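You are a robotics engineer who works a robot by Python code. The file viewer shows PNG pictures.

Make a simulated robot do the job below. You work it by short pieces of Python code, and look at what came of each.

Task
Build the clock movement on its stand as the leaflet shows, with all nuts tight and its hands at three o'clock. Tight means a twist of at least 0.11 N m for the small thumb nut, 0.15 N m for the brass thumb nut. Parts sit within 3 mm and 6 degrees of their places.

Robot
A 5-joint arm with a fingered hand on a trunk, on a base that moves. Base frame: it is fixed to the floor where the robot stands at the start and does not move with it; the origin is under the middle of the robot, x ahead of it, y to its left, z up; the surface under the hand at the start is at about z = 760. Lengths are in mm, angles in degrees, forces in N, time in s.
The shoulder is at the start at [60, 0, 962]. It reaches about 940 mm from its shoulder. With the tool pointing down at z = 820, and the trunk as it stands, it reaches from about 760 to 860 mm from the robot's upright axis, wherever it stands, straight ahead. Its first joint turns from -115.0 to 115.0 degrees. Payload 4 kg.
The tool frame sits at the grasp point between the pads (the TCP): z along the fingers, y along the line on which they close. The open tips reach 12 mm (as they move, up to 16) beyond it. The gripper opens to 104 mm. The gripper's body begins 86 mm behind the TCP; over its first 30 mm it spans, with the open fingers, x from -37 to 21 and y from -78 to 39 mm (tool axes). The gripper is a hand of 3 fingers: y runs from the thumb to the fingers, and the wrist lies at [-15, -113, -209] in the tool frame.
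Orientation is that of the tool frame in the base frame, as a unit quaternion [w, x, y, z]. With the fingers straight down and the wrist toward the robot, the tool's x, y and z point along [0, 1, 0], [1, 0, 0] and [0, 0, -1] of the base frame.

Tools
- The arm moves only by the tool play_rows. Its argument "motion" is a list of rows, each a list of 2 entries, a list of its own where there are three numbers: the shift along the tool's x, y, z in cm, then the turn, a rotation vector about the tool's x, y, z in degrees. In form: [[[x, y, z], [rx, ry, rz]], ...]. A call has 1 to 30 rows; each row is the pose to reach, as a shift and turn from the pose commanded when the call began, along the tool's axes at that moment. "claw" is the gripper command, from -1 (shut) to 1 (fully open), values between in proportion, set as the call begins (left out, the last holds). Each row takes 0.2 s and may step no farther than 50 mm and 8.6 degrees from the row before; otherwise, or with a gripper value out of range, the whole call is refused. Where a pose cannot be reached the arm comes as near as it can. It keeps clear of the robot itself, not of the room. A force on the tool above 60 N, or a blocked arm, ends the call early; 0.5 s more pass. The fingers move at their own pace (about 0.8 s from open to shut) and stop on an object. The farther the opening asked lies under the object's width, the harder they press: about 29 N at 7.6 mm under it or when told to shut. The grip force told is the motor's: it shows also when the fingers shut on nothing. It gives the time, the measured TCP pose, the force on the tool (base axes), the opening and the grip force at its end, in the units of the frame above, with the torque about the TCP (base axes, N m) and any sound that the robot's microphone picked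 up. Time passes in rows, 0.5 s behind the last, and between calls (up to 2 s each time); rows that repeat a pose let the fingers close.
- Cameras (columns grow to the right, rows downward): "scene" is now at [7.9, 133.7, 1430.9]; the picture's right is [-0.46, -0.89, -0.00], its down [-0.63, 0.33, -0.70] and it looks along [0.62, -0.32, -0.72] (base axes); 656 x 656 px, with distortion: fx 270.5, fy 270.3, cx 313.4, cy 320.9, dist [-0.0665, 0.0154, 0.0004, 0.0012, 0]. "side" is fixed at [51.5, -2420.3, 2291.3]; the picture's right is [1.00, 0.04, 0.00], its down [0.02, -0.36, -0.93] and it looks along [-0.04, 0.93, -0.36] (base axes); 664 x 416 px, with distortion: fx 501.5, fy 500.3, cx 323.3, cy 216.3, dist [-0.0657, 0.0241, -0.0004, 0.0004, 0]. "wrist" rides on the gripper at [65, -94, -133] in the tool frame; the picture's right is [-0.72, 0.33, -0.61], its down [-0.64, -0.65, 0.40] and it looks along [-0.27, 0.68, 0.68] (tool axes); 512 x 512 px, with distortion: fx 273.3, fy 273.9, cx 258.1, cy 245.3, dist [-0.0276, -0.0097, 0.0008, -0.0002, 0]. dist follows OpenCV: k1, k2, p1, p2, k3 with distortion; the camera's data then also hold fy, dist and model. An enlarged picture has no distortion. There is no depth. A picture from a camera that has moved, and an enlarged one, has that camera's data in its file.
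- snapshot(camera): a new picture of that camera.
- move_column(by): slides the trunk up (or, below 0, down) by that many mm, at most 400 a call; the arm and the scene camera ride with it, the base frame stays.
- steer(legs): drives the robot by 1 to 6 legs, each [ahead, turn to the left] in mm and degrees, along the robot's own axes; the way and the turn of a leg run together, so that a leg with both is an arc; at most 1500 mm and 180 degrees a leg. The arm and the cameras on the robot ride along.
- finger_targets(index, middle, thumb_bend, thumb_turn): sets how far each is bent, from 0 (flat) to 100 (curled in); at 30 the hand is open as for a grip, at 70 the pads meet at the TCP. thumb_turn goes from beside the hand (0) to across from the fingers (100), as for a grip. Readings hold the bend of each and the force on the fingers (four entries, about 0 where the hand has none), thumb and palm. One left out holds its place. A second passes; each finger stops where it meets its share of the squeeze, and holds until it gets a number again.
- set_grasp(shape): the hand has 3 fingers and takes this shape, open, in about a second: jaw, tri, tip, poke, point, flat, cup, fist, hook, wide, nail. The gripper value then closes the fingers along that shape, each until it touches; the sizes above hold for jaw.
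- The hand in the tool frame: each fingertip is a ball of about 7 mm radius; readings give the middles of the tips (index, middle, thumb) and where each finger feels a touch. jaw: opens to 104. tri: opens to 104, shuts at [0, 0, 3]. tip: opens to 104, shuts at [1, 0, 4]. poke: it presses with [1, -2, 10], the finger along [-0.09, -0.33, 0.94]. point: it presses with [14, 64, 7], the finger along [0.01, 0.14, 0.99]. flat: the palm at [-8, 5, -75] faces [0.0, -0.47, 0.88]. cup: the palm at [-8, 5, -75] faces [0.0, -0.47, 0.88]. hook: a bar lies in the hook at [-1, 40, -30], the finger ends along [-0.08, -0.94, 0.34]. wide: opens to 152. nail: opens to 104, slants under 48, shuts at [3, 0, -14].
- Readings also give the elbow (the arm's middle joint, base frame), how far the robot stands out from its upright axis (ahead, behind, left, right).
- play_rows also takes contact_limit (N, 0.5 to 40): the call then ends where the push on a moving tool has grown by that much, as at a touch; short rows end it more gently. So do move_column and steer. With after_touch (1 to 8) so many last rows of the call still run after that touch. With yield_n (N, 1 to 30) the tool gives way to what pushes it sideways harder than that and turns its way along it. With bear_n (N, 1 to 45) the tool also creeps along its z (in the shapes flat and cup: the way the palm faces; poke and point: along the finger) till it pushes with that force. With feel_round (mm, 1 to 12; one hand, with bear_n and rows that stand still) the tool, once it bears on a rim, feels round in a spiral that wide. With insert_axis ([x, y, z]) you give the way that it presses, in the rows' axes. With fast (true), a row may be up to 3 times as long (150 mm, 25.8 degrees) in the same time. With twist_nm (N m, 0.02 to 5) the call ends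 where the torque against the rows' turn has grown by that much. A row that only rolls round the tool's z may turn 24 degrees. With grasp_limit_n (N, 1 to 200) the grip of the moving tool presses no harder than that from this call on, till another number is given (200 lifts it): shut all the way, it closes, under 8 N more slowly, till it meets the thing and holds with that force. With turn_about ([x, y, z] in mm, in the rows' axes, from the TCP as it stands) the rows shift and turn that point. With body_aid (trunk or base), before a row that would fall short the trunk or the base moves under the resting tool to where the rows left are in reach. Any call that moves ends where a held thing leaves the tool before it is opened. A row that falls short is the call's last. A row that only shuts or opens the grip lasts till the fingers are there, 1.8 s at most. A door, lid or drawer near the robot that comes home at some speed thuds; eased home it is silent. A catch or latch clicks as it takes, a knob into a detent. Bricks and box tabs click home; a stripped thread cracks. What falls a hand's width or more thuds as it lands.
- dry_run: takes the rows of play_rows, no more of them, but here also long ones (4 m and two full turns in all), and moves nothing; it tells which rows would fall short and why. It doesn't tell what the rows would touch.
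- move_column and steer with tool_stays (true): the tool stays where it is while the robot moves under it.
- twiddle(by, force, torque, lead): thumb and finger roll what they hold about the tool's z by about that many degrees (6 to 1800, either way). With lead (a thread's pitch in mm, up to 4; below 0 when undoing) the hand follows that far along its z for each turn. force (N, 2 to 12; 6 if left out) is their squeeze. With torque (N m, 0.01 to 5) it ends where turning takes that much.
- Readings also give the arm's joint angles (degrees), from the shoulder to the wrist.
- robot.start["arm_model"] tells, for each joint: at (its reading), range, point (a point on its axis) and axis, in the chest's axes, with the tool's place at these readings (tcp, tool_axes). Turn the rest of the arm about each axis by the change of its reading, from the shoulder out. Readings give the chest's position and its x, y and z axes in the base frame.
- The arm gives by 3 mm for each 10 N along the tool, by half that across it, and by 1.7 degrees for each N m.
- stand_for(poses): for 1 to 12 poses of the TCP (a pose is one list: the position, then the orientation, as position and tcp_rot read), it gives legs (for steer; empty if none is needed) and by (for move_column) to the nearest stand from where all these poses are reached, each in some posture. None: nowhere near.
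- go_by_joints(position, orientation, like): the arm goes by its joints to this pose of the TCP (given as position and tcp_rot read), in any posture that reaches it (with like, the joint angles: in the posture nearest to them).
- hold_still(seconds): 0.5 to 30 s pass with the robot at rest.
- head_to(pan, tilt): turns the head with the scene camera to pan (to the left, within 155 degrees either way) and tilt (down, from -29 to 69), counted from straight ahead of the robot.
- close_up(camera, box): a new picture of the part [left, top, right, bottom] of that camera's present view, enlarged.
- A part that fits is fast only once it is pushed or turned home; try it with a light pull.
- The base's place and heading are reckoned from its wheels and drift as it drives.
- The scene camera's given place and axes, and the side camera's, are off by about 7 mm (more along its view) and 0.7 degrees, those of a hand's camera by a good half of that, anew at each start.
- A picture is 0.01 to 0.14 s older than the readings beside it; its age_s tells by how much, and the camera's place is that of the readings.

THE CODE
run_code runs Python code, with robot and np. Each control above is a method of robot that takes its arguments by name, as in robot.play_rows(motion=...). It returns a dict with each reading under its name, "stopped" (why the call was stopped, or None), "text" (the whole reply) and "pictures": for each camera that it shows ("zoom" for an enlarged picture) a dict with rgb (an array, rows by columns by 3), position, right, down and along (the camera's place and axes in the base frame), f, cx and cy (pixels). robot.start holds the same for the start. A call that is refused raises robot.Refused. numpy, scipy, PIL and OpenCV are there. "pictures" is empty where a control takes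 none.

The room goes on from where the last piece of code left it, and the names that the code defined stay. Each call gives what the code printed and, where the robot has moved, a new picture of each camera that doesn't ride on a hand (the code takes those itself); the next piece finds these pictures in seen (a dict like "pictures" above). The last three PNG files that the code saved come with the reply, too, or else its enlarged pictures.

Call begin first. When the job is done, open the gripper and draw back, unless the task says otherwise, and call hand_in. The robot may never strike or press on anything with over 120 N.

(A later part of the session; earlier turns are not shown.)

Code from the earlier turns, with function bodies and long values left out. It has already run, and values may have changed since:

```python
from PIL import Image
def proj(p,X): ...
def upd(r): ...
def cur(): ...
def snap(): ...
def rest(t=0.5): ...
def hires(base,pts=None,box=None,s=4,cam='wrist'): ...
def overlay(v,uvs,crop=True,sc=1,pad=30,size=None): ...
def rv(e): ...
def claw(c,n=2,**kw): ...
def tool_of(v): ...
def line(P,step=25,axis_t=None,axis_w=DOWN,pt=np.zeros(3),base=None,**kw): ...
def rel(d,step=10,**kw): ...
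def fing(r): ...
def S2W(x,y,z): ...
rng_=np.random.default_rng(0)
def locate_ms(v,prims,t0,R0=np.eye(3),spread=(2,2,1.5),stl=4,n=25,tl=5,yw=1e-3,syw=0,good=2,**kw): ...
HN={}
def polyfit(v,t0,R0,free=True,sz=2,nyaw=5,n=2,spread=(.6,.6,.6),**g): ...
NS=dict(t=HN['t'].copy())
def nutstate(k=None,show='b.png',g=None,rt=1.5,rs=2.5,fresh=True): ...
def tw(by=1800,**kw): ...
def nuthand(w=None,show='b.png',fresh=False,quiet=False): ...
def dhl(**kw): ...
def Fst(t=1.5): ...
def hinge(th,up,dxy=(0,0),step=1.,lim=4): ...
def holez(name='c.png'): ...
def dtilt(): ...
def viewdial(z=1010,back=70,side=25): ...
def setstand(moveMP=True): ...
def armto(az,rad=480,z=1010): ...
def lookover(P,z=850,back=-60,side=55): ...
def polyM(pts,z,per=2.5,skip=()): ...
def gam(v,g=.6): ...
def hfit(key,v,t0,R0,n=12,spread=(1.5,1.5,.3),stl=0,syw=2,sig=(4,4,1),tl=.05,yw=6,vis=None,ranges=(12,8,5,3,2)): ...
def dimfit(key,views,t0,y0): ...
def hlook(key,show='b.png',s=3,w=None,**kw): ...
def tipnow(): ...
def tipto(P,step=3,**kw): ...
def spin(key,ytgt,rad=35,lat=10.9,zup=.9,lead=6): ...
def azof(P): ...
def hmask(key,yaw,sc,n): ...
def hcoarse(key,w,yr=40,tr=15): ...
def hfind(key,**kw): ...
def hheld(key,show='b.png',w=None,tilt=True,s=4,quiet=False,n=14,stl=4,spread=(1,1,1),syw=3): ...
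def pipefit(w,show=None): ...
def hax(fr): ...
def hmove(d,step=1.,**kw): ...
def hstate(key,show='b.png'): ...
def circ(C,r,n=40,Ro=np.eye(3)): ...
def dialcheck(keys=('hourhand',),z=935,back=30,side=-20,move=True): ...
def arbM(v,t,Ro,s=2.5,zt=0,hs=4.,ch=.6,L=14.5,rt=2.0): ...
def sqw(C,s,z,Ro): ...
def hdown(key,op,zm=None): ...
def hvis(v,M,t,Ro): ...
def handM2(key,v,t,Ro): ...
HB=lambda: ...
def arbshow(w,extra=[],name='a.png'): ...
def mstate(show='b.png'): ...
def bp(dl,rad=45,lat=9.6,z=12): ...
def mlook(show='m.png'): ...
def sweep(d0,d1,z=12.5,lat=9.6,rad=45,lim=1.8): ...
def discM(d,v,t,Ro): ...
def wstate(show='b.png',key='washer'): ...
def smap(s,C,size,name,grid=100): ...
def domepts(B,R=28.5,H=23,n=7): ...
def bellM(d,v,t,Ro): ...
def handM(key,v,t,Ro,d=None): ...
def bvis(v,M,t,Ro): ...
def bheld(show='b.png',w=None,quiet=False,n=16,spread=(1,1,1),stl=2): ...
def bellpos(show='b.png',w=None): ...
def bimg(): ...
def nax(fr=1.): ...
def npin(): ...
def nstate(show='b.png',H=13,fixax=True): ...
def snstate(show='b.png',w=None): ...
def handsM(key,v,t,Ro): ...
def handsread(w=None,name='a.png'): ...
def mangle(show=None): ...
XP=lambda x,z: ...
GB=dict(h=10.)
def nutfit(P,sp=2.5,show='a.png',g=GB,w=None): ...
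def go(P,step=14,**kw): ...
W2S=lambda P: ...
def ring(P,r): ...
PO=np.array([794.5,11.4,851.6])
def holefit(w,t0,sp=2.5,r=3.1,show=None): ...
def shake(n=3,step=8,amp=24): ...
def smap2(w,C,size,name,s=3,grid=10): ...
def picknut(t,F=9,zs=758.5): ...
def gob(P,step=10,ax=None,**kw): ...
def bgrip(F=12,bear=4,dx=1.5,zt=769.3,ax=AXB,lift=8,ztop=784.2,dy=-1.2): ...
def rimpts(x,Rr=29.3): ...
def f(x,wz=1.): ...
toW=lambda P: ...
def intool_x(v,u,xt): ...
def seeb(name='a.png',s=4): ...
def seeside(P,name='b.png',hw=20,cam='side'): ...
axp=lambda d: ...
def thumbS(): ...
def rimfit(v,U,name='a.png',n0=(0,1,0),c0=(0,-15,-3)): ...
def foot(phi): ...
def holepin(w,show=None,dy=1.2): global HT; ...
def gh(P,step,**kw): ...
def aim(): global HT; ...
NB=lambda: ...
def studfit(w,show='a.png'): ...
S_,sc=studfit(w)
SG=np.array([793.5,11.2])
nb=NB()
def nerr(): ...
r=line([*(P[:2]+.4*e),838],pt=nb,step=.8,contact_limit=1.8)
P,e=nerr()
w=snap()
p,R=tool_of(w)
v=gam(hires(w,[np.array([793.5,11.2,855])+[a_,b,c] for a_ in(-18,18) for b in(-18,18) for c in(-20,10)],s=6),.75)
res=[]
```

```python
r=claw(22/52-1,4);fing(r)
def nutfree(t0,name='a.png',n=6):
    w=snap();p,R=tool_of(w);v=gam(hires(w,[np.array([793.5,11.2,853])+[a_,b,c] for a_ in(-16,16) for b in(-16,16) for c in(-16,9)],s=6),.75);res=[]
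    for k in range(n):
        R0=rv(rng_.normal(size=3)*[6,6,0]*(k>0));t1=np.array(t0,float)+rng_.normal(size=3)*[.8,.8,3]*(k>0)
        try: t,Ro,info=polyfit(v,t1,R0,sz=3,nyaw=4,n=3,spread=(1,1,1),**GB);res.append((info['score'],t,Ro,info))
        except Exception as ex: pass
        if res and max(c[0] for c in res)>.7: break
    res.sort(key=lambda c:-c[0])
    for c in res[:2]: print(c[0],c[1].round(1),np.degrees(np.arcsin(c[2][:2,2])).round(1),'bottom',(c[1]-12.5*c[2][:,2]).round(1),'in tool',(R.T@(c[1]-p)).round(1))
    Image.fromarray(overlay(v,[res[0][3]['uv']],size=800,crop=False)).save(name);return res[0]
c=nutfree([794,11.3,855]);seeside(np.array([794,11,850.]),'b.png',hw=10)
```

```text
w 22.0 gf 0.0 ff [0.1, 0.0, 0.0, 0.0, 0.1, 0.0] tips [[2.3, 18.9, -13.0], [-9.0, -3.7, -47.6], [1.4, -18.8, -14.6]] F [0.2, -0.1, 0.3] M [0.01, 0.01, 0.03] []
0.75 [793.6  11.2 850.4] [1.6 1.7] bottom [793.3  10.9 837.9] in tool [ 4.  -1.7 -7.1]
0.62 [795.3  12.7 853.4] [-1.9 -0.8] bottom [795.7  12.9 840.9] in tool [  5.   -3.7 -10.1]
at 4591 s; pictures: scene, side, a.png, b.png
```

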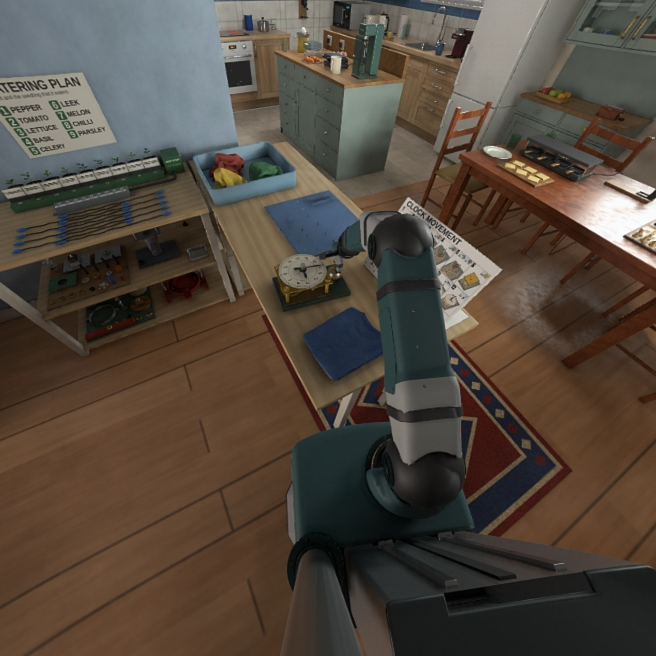

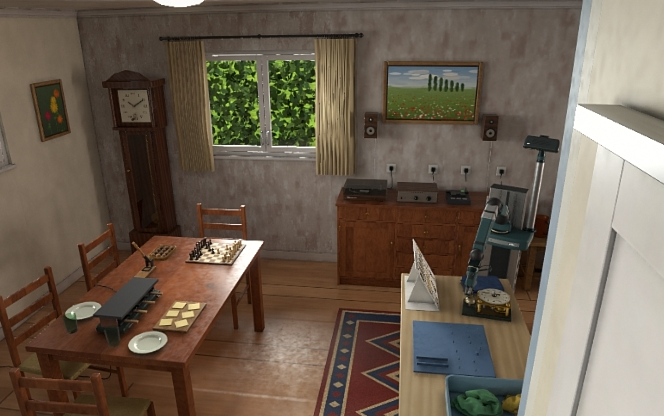

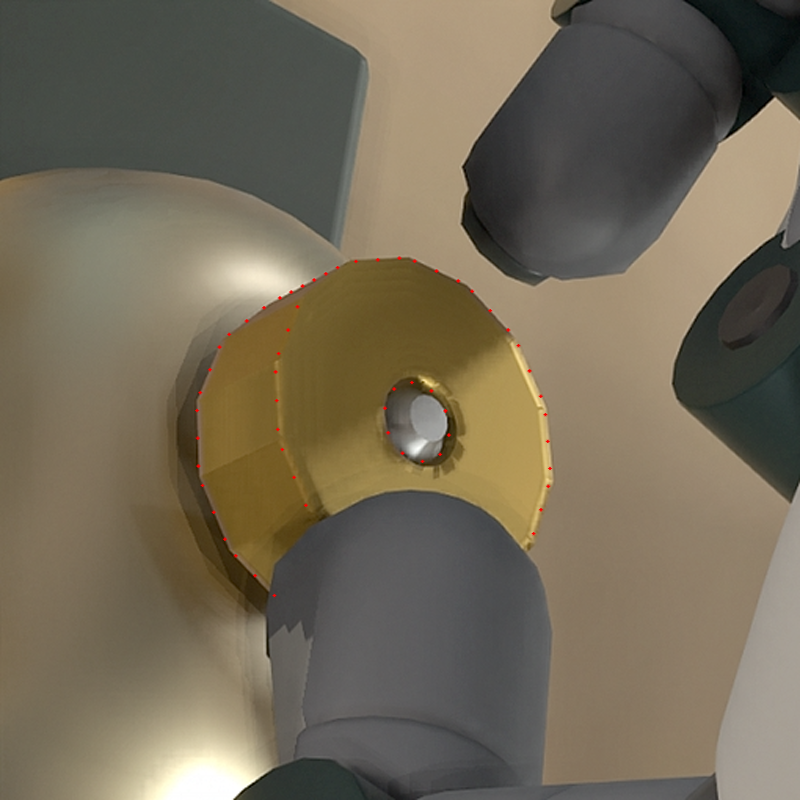

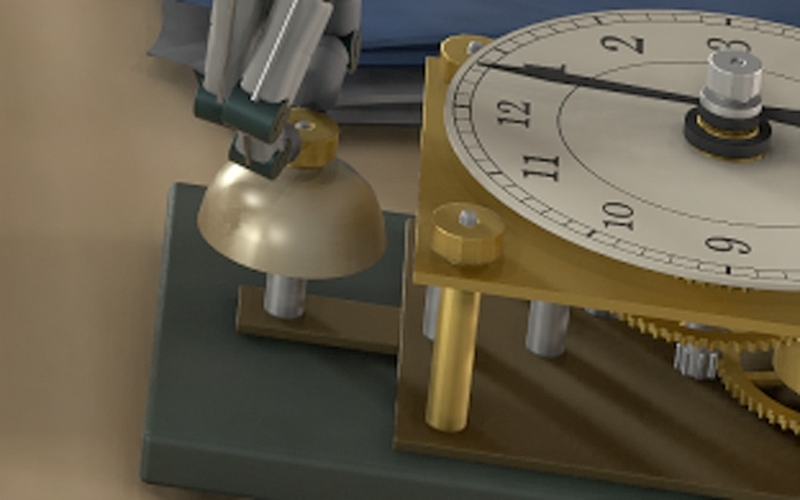

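```python
NS['t']=c[1].copy();HN['g']=GB
claw(-0.42,3,grasp_limit_n=200);h0=nutstate(show=None)
TT=np.array([2.4,-2.3,-17.2])
for k in range(4):
    p,R=cur();e=NS['t']-(p+R@TT)
    if np.abs(NS['tt']-TT).max()<.8: break
    r=line(p+R@TT+e*(1 if k==0 else .6),pt=TT,step=1.5,contact_limit=3);rest(.5);h0=nutstate(show=None)
r=tw(force=6);h=nutstate(show='a.png');print(NS['t'])
```

```text
stud out 0.25 yaw 21.7 in tool [ 4.6 -2.6 -8.6] fit 0.61 tcp z 843.7
stud out 0.30 yaw 21.7 in tool [  2.3  -2.5 -17.4] fit 0.67 tcp z 834.5
  tw 4621.4 rolled 398.0 strokes 12 | None | [] [2.9, 18.8, -13.1] [3.5, -21.0, -14.9] 110s
stud out 1.35 yaw 17.6 in tool [  1.8  -2.6 -16.2] fit 0.66 tcp z 834.6
[794.26  12.94 850.62]
at 4621 s; pictures: scene, side, a.png
```

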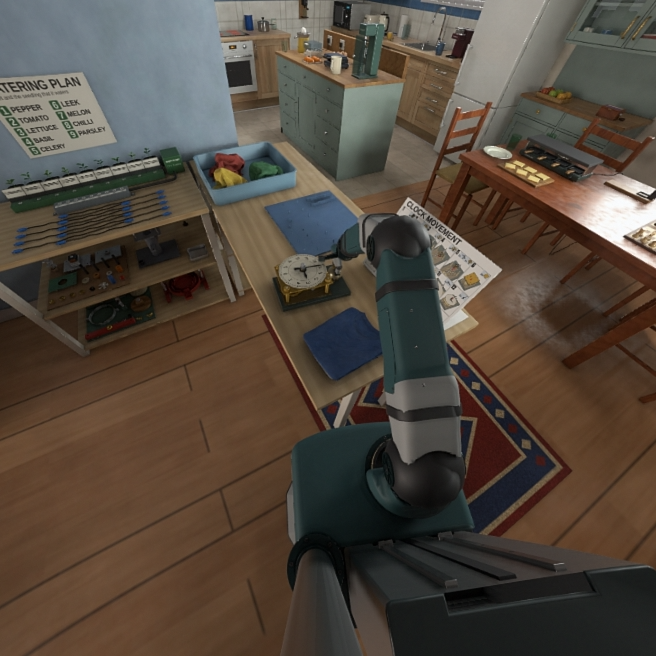

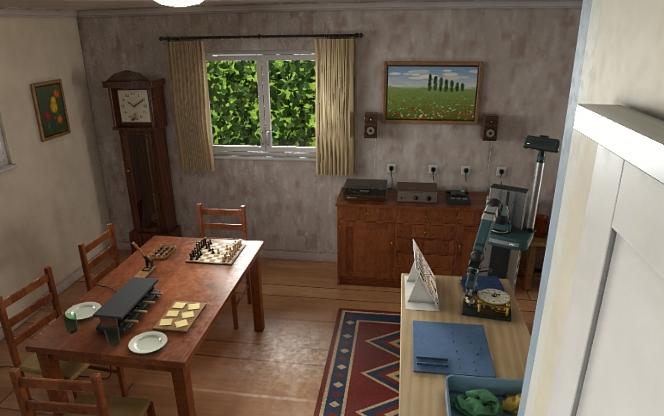

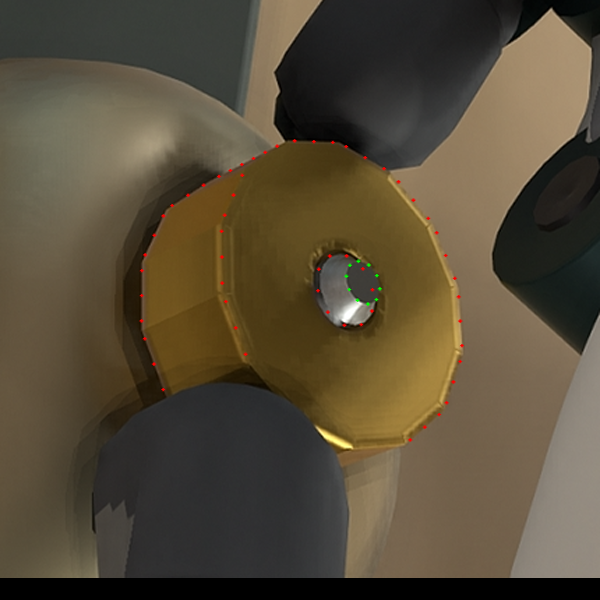

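```python
r=tw(force=6);h=nutstate(show='a.png');print(r['text'][:900])
```

```text
tw 4648.1 rolled 387.0 strokes 12 | None | [] [2.5, 19.8, -12.5] [3.0, -20.4, -15.0] 117s
stud out 2.50 yaw 16.3 in tool [  1.8  -2.2 -15.2] fit 0.75 tcp z 834.5
clock: 4648.1
position: [792.3, 12.0, 834.5]
tcp_rot: [-0.001, 0.984, -0.178, 0.001]
ft_force: [0.4, 0.7, -0.7]
mean force: [-0.46, 2.67, 0.37]
moment: [-0.03, 0.0, -0.02]
grip_width: 23.0
grip_force: 0.0
shape: nail
bend: [71.0, 96.0, 50.0, 100.0]
finger forces: [0.0, 0.0, 0.1, 0.1, 0.7, 0.0]
fingertips: [[2.5, 19.8, -12.5], [-9.6, -3.3, -50.7], [3.0, -20.4, -15.0]]
touch: [-, -, [4.1, -13.2, -15.0]]
joint angles: [-0.1, 55.4, 0.0, 78.9, 0.0, 8.8, 2.0]
elbow: [886.6, 394.5, 1260.6]
trunk travel left (down, up): [-614.0, 376.0]
robot x, y, heading: [1011.1, 733.1, -109.2]
stands out: [815.0, 286.0, 330.0, 326.0]
chest position: [1027.4, 726.8, 1103.0]
chest axes: [[-0.3263, -0.9453, 0.0002], [0.9451, -0.3262, -0.0204], [0.0193, -0.0064, 0.9998]]
head pan, tilt: [-5.0, 55.0]
fingers rolled: 387.0
strokes: 12
at 4648 s; pictures: scene, side, a.png
```

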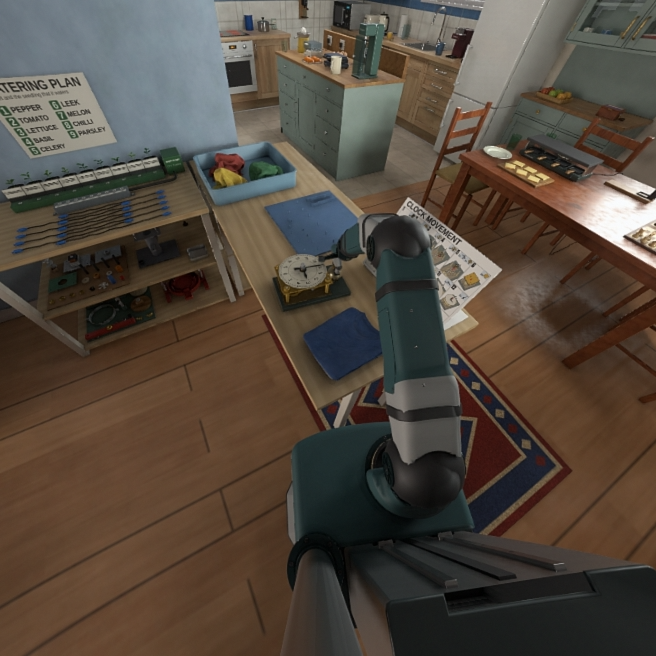

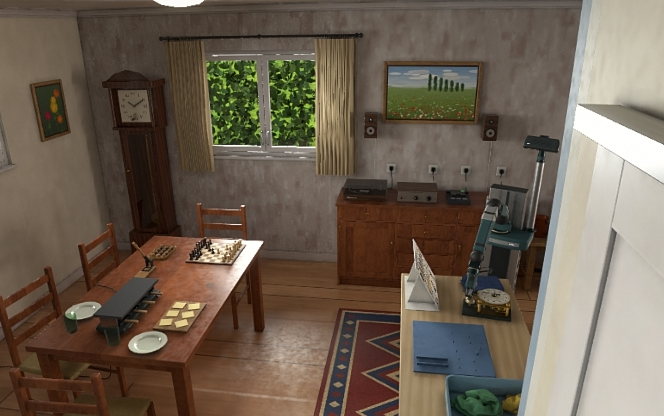

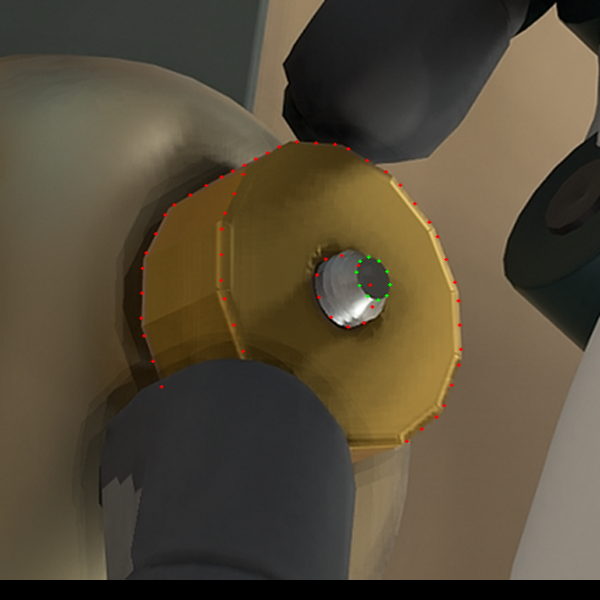

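```python
def recentre(TT,tol=.8,n=4):
    claw(-0.42,3,grasp_limit_n=200);nutstate(show=None)
    for k in range(n):
        p,R=cur();e=NS['t']-(p+R@TT)
        if np.abs(NS['tt']-TT).max()<tol: break
        r=line(p+R@TT+e*.7,pt=TT,step=1.,contact_limit=3);rest(.5);nutstate(show=None)
recentre(TT)
r=tw(force=6);h=nutstate(show='a.png')
```

```text
stud out 2.45 yaw 16.3 in tool [  2.4  -2.5 -15.1] fit 0.72 tcp z 834.6
stud out 2.50 yaw 16.3 in tool [  2.5  -3.8 -16.4] fit 0.67 tcp z 833.1
stud out 2.50 yaw 16.3 in tool [  3.1  -2.  -16.6] fit 0.74 tcp z 833.4
  tw 4663.1 rolled 124.0 strokes 4 | it turns too hard, or the strokes slip, at about 0.09 N m | ['stopped: it turns too hard, or the strokes slip, at about 0.09 N m'] [2.5, 19.0, -12.5] [2.9, -20.6, -14.0] 34s
stud out 2.65 yaw 3.1 in tool [  2.8  -2.6 -17. ] fit 0.75 tcp z 833.5
at 4663 s; pictures: scene, side, a.png
```

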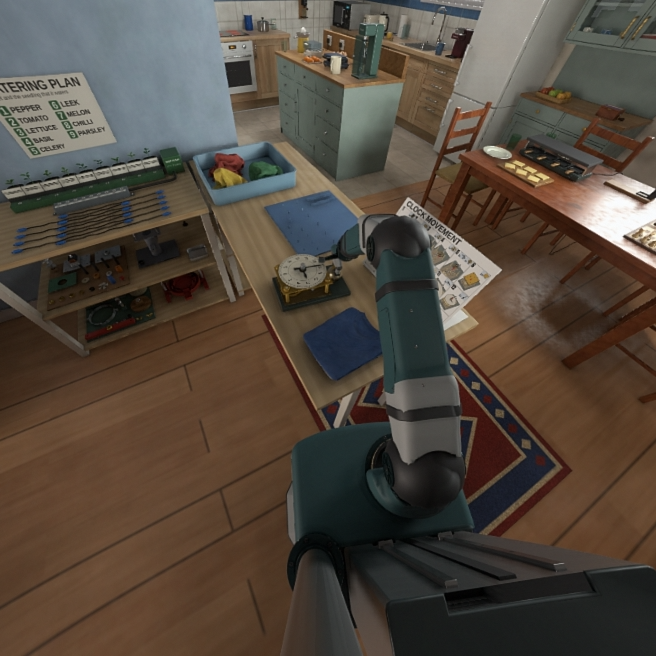

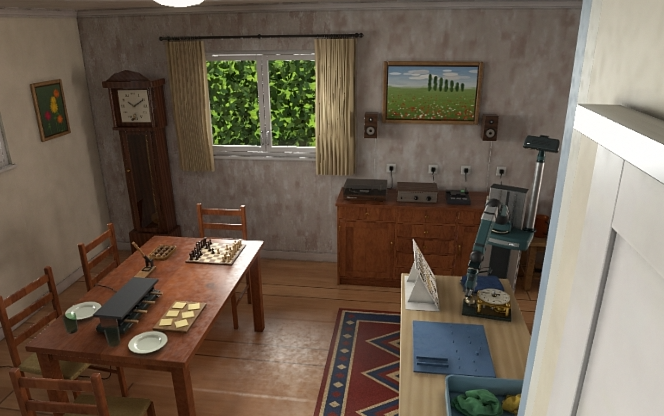

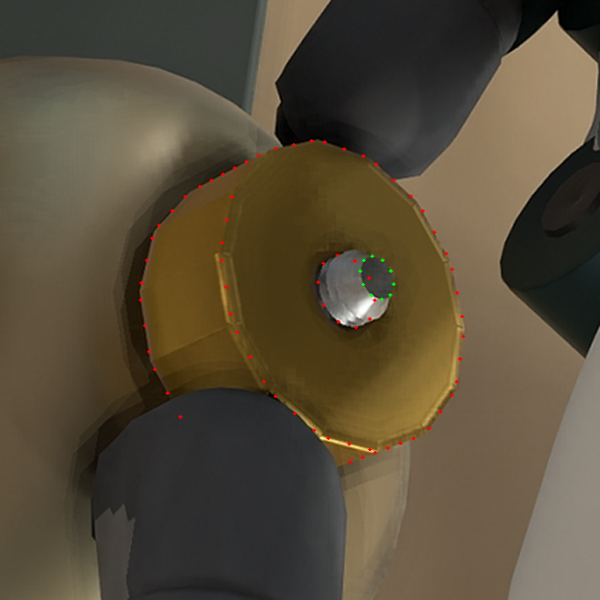

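```python
for i in range(2):
    r=tw(by=200,force=12);h=nutstate(show='a.png');print([l for l in r['text'].split('\n') if l.startswith(('sound','mean','moment'))])
```

```text
tw 4678.1 rolled 144.0 strokes 6 | it turns too hard, or the strokes slip, at about 0.17 N m | ['stopped: it turns too hard, or the strokes slip, at about 0.17 N m'] [2.8, 18.1, -14.5] [3.4, -18.9, -14.8] 43s
stud out 2.70 yaw 25.1 in tool [  2.3  -2.6 -17.2] fit 0.77 tcp z 833.5
['mean force: [0.89, 1.92, 0.22]', 'moment: [0.0, -0.02, 0.03]']
  tw 4685.1 rolled 39.0 strokes 2 | it turns too hard, or the strokes slip, at about 0.21 N m | ['stopped: it turns too hard, or the strokes slip, at about 0.21 N m'] [2.8, 17.8, -13.1] [3.6, -19.1, -14.0] 23s
stud out 2.70 yaw 21.9 in tool [  2.2  -1.9 -16.7] fit 0.67 tcp z 833.3
['mean force: [0.67, 1.27, 0.09]', 'moment: [0.01, -0.01, 0.01]']
at 4685 s; pictures: scene, side, a.png
```

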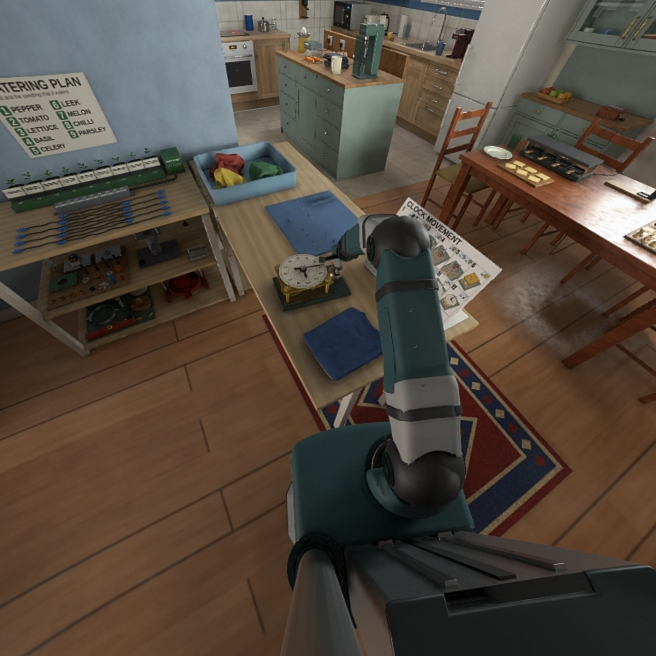

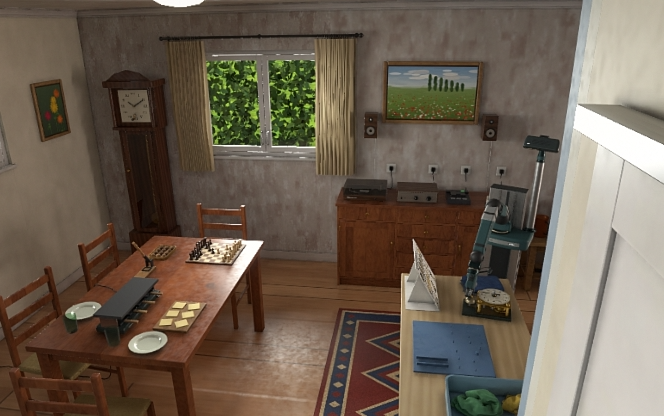

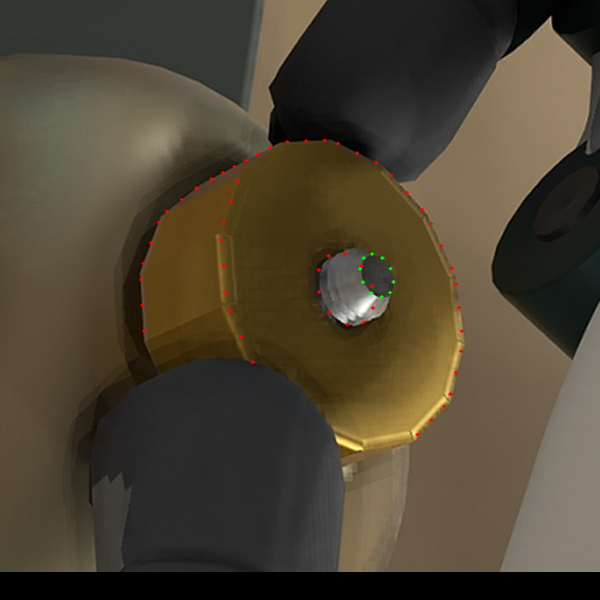

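```python
for i in range(2):
    r=tw(by=200,force=12);h=nutstate(show='a.png');print([l for l in r['text'].split('\n') if l.startswith(('sound','mean','moment'))])
```

```text
tw 4692.0 rolled 39.0 strokes 2 | it turns too hard, or the strokes slip, at about 0.20 N m | ['stopped: it turns too hard, or the strokes slip, at about 0.20 N m'] [3.3, 18.5, -14.0] [3.6, -19.1, -14.0] 22s
stud out 2.70 yaw 22.0 in tool [  2.6  -2.3 -16.7] fit 0.78 tcp z 833.7
['mean force: [0.37, 1.89, 0.17]', 'moment: [-0.01, 0.04, -0.03]']
  tw 4699.0 rolled 39.0 strokes 2 | it turns too hard, or the strokes slip, at about 0.20 N m | ['stopped: it turns too hard, or the strokes slip, at about 0.20 N m'] [3.3, 18.5, -14.0] [3.6, -19.1, -14.0] 23s
stud out 2.70 yaw 21.4 in tool [  2.3  -2.1 -16.6] fit 0.74 tcp z 833.6
['mean force: [0.26, 1.99, 0.38]', 'moment: [-0.02, -0.02, 0.02]']
at 4699 s; pictures: scene, side, a.png
```

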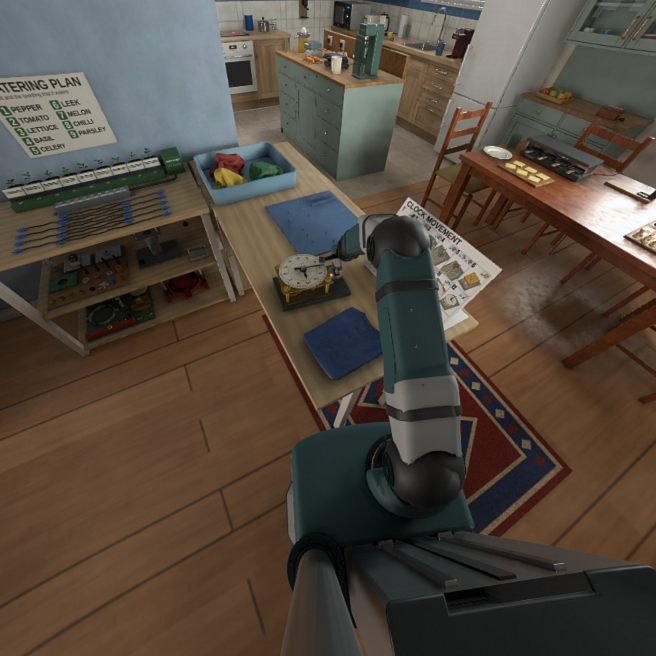

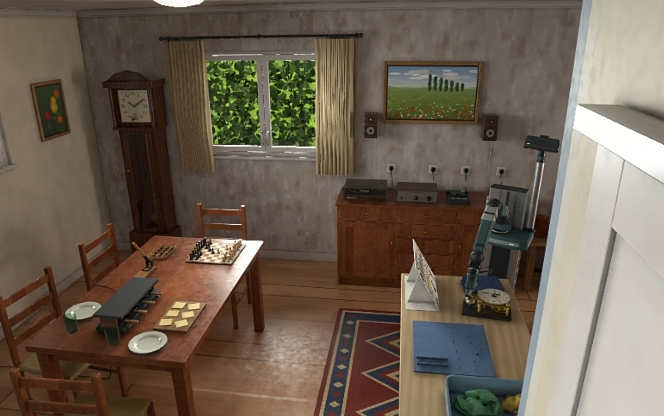

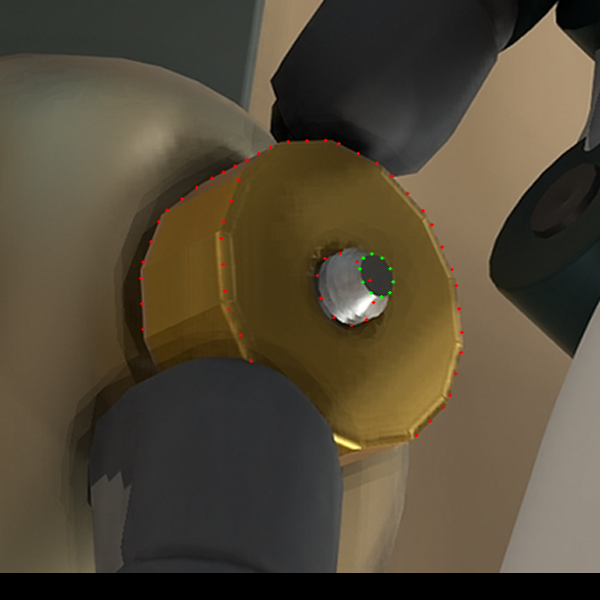

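```python
claw(-0.35,3,grasp_limit_n=200)
r=rel([0,0,30],step=5,contact_limit=4)
p,R=cur();line([p[0],p[1],960],step=15,contact_limit=5)
viewdial()
w=snap();handsread(w,'a.png');setstand(False)
v=hires(w,[S2W(a_,b,c) for a_ in(-90,90) for b in(-105,165) for c in(-24,100)],s=2);Image.fromarray(gam(v,.8)['rgb']).save('b.png')
seeside(S2W(0,30,40),'c.png',hw=30)
```

```text
dial [920.7  -1.9 865.3] yaw 84.2 tilt [-0.1 -0.1] 0.971 tips [[50.0, 21.3, 156.5], [79.4, 28.4, 191.3], [99.0, 16.8, 158.6]]
hourhand angle in dial -0.8 [-0.1  0.5  8. ] 0.989
minhand angle in dial 85.6 [ 1.   0.6 14.2] 0.934
stand [920.7  -1.9 783.7] 84.16 shift [ 0.3  0.5 -1. ] -0.01
at 4709 s; pictures: scene, side, a.png, b.png, c.png
```

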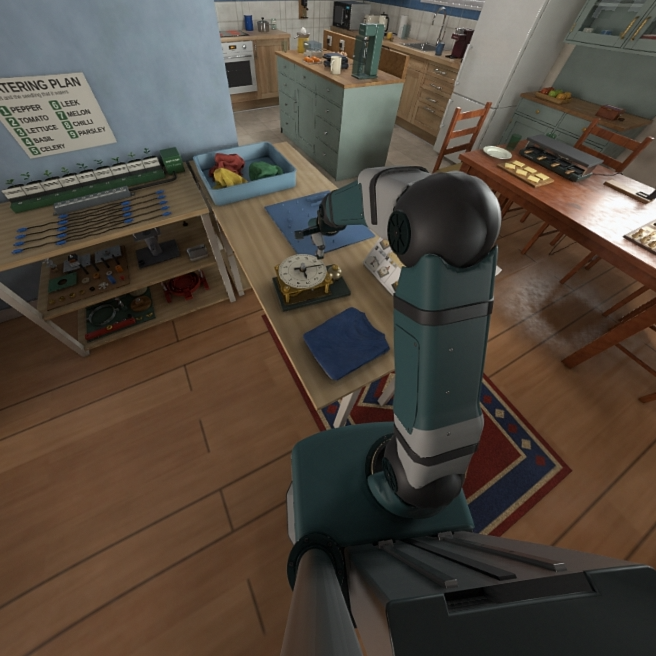

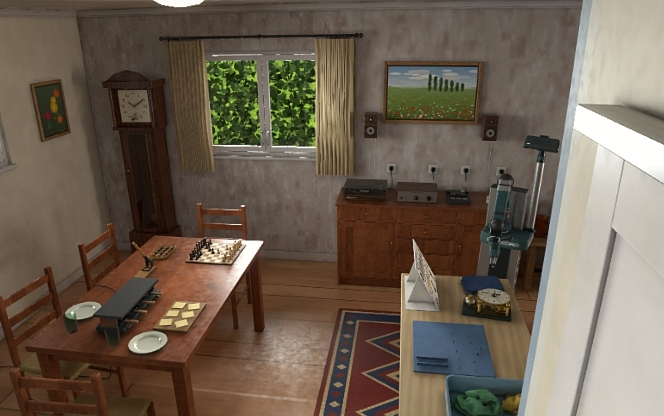

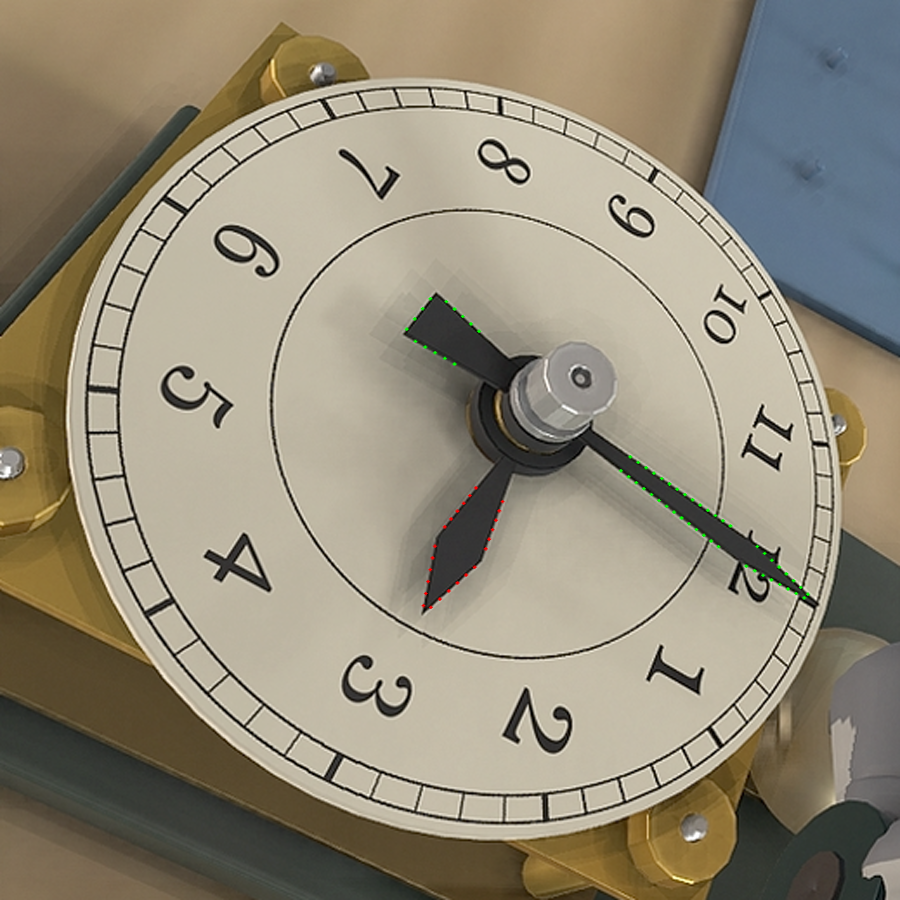

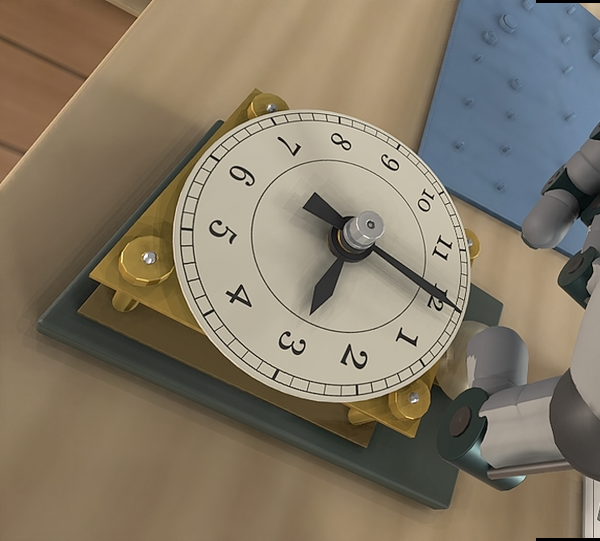

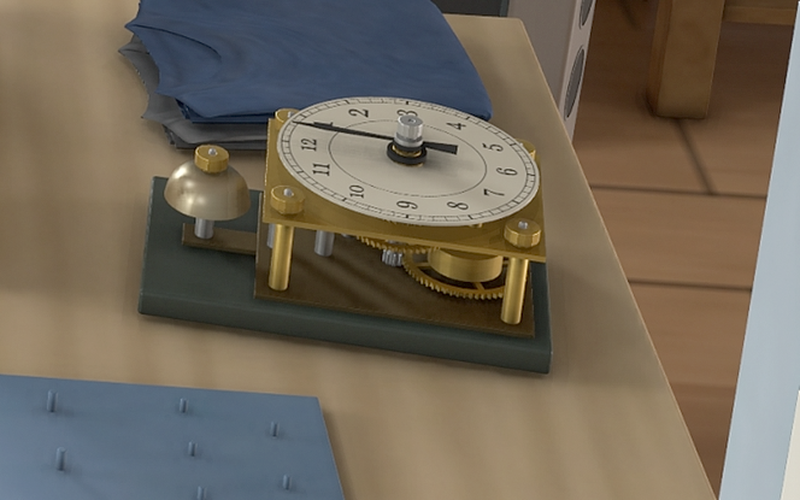

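```python
p,R=cur();line([p[0],p[1],1060],step=15)
r=upd(robot.set_grasp(shape='jaw'));r=claw(1,4,grasp_limit_n=200)
armto(262,430,1100)
r=rest(2.);print(r['position'],r['grip_width'],r['ft_force'])
s=robot.snapshot(camera='scene')['pictures']['scene'];u=proj(s,S2W(0,30,40))
z=robot.close_up(camera='scene',box=[int(u[0]-55),int(u[1]-55),int(u[0]+55),int(u[1]+55)])['pictures']['zoom'];Image.fromarray(gam(z,.8)['rgb']).resize((900,900),Image.LANCZOS).save('a.png')
seeside(S2W(0,30,40),'b.png',hw=75)
```

```text
[948.2, 238.1, 1097.3] 103.9 [-0.7, -0.3, 0.2]
at 4715 s; pictures: scene, side, a.png, b.png
```

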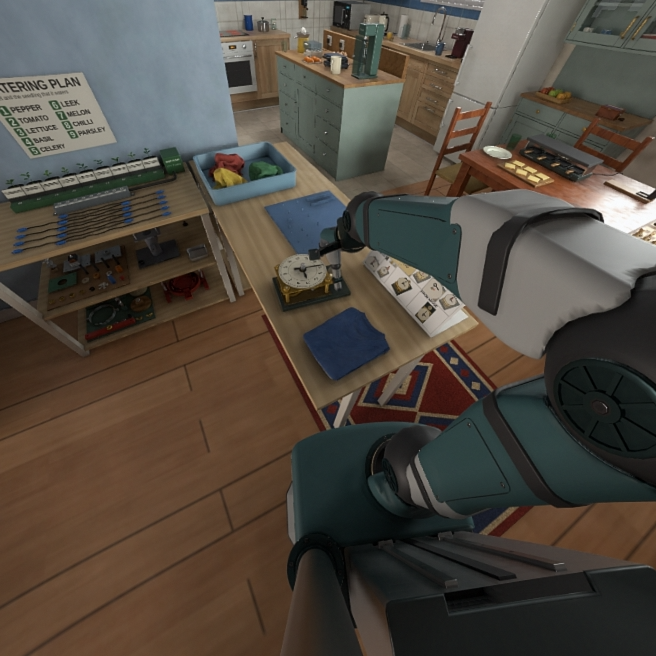

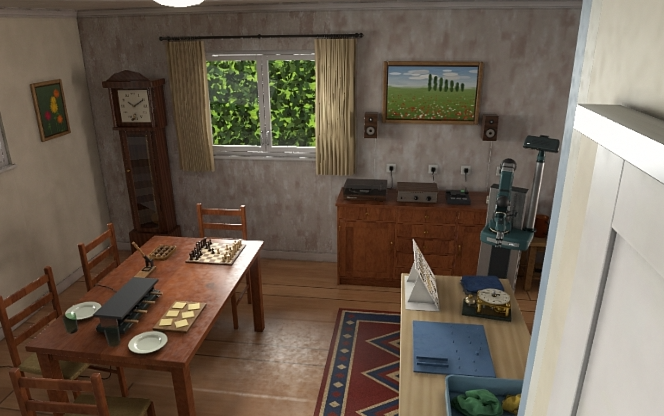

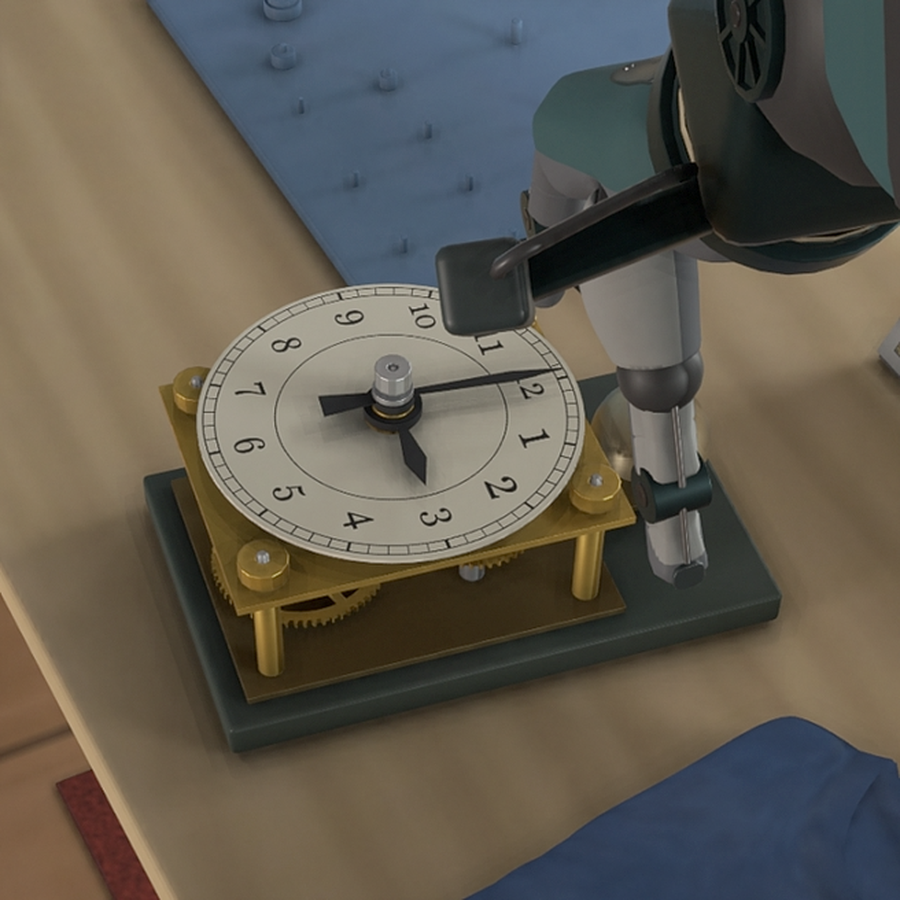

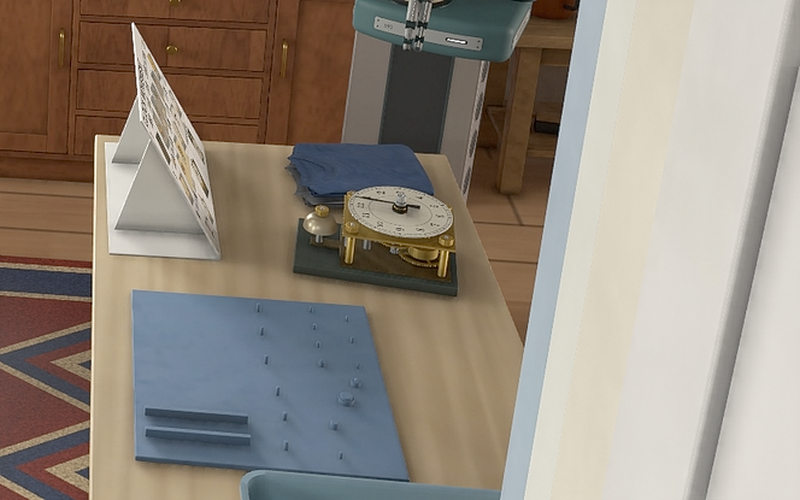

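Request:
hand_in()

```text
Handed in.
```

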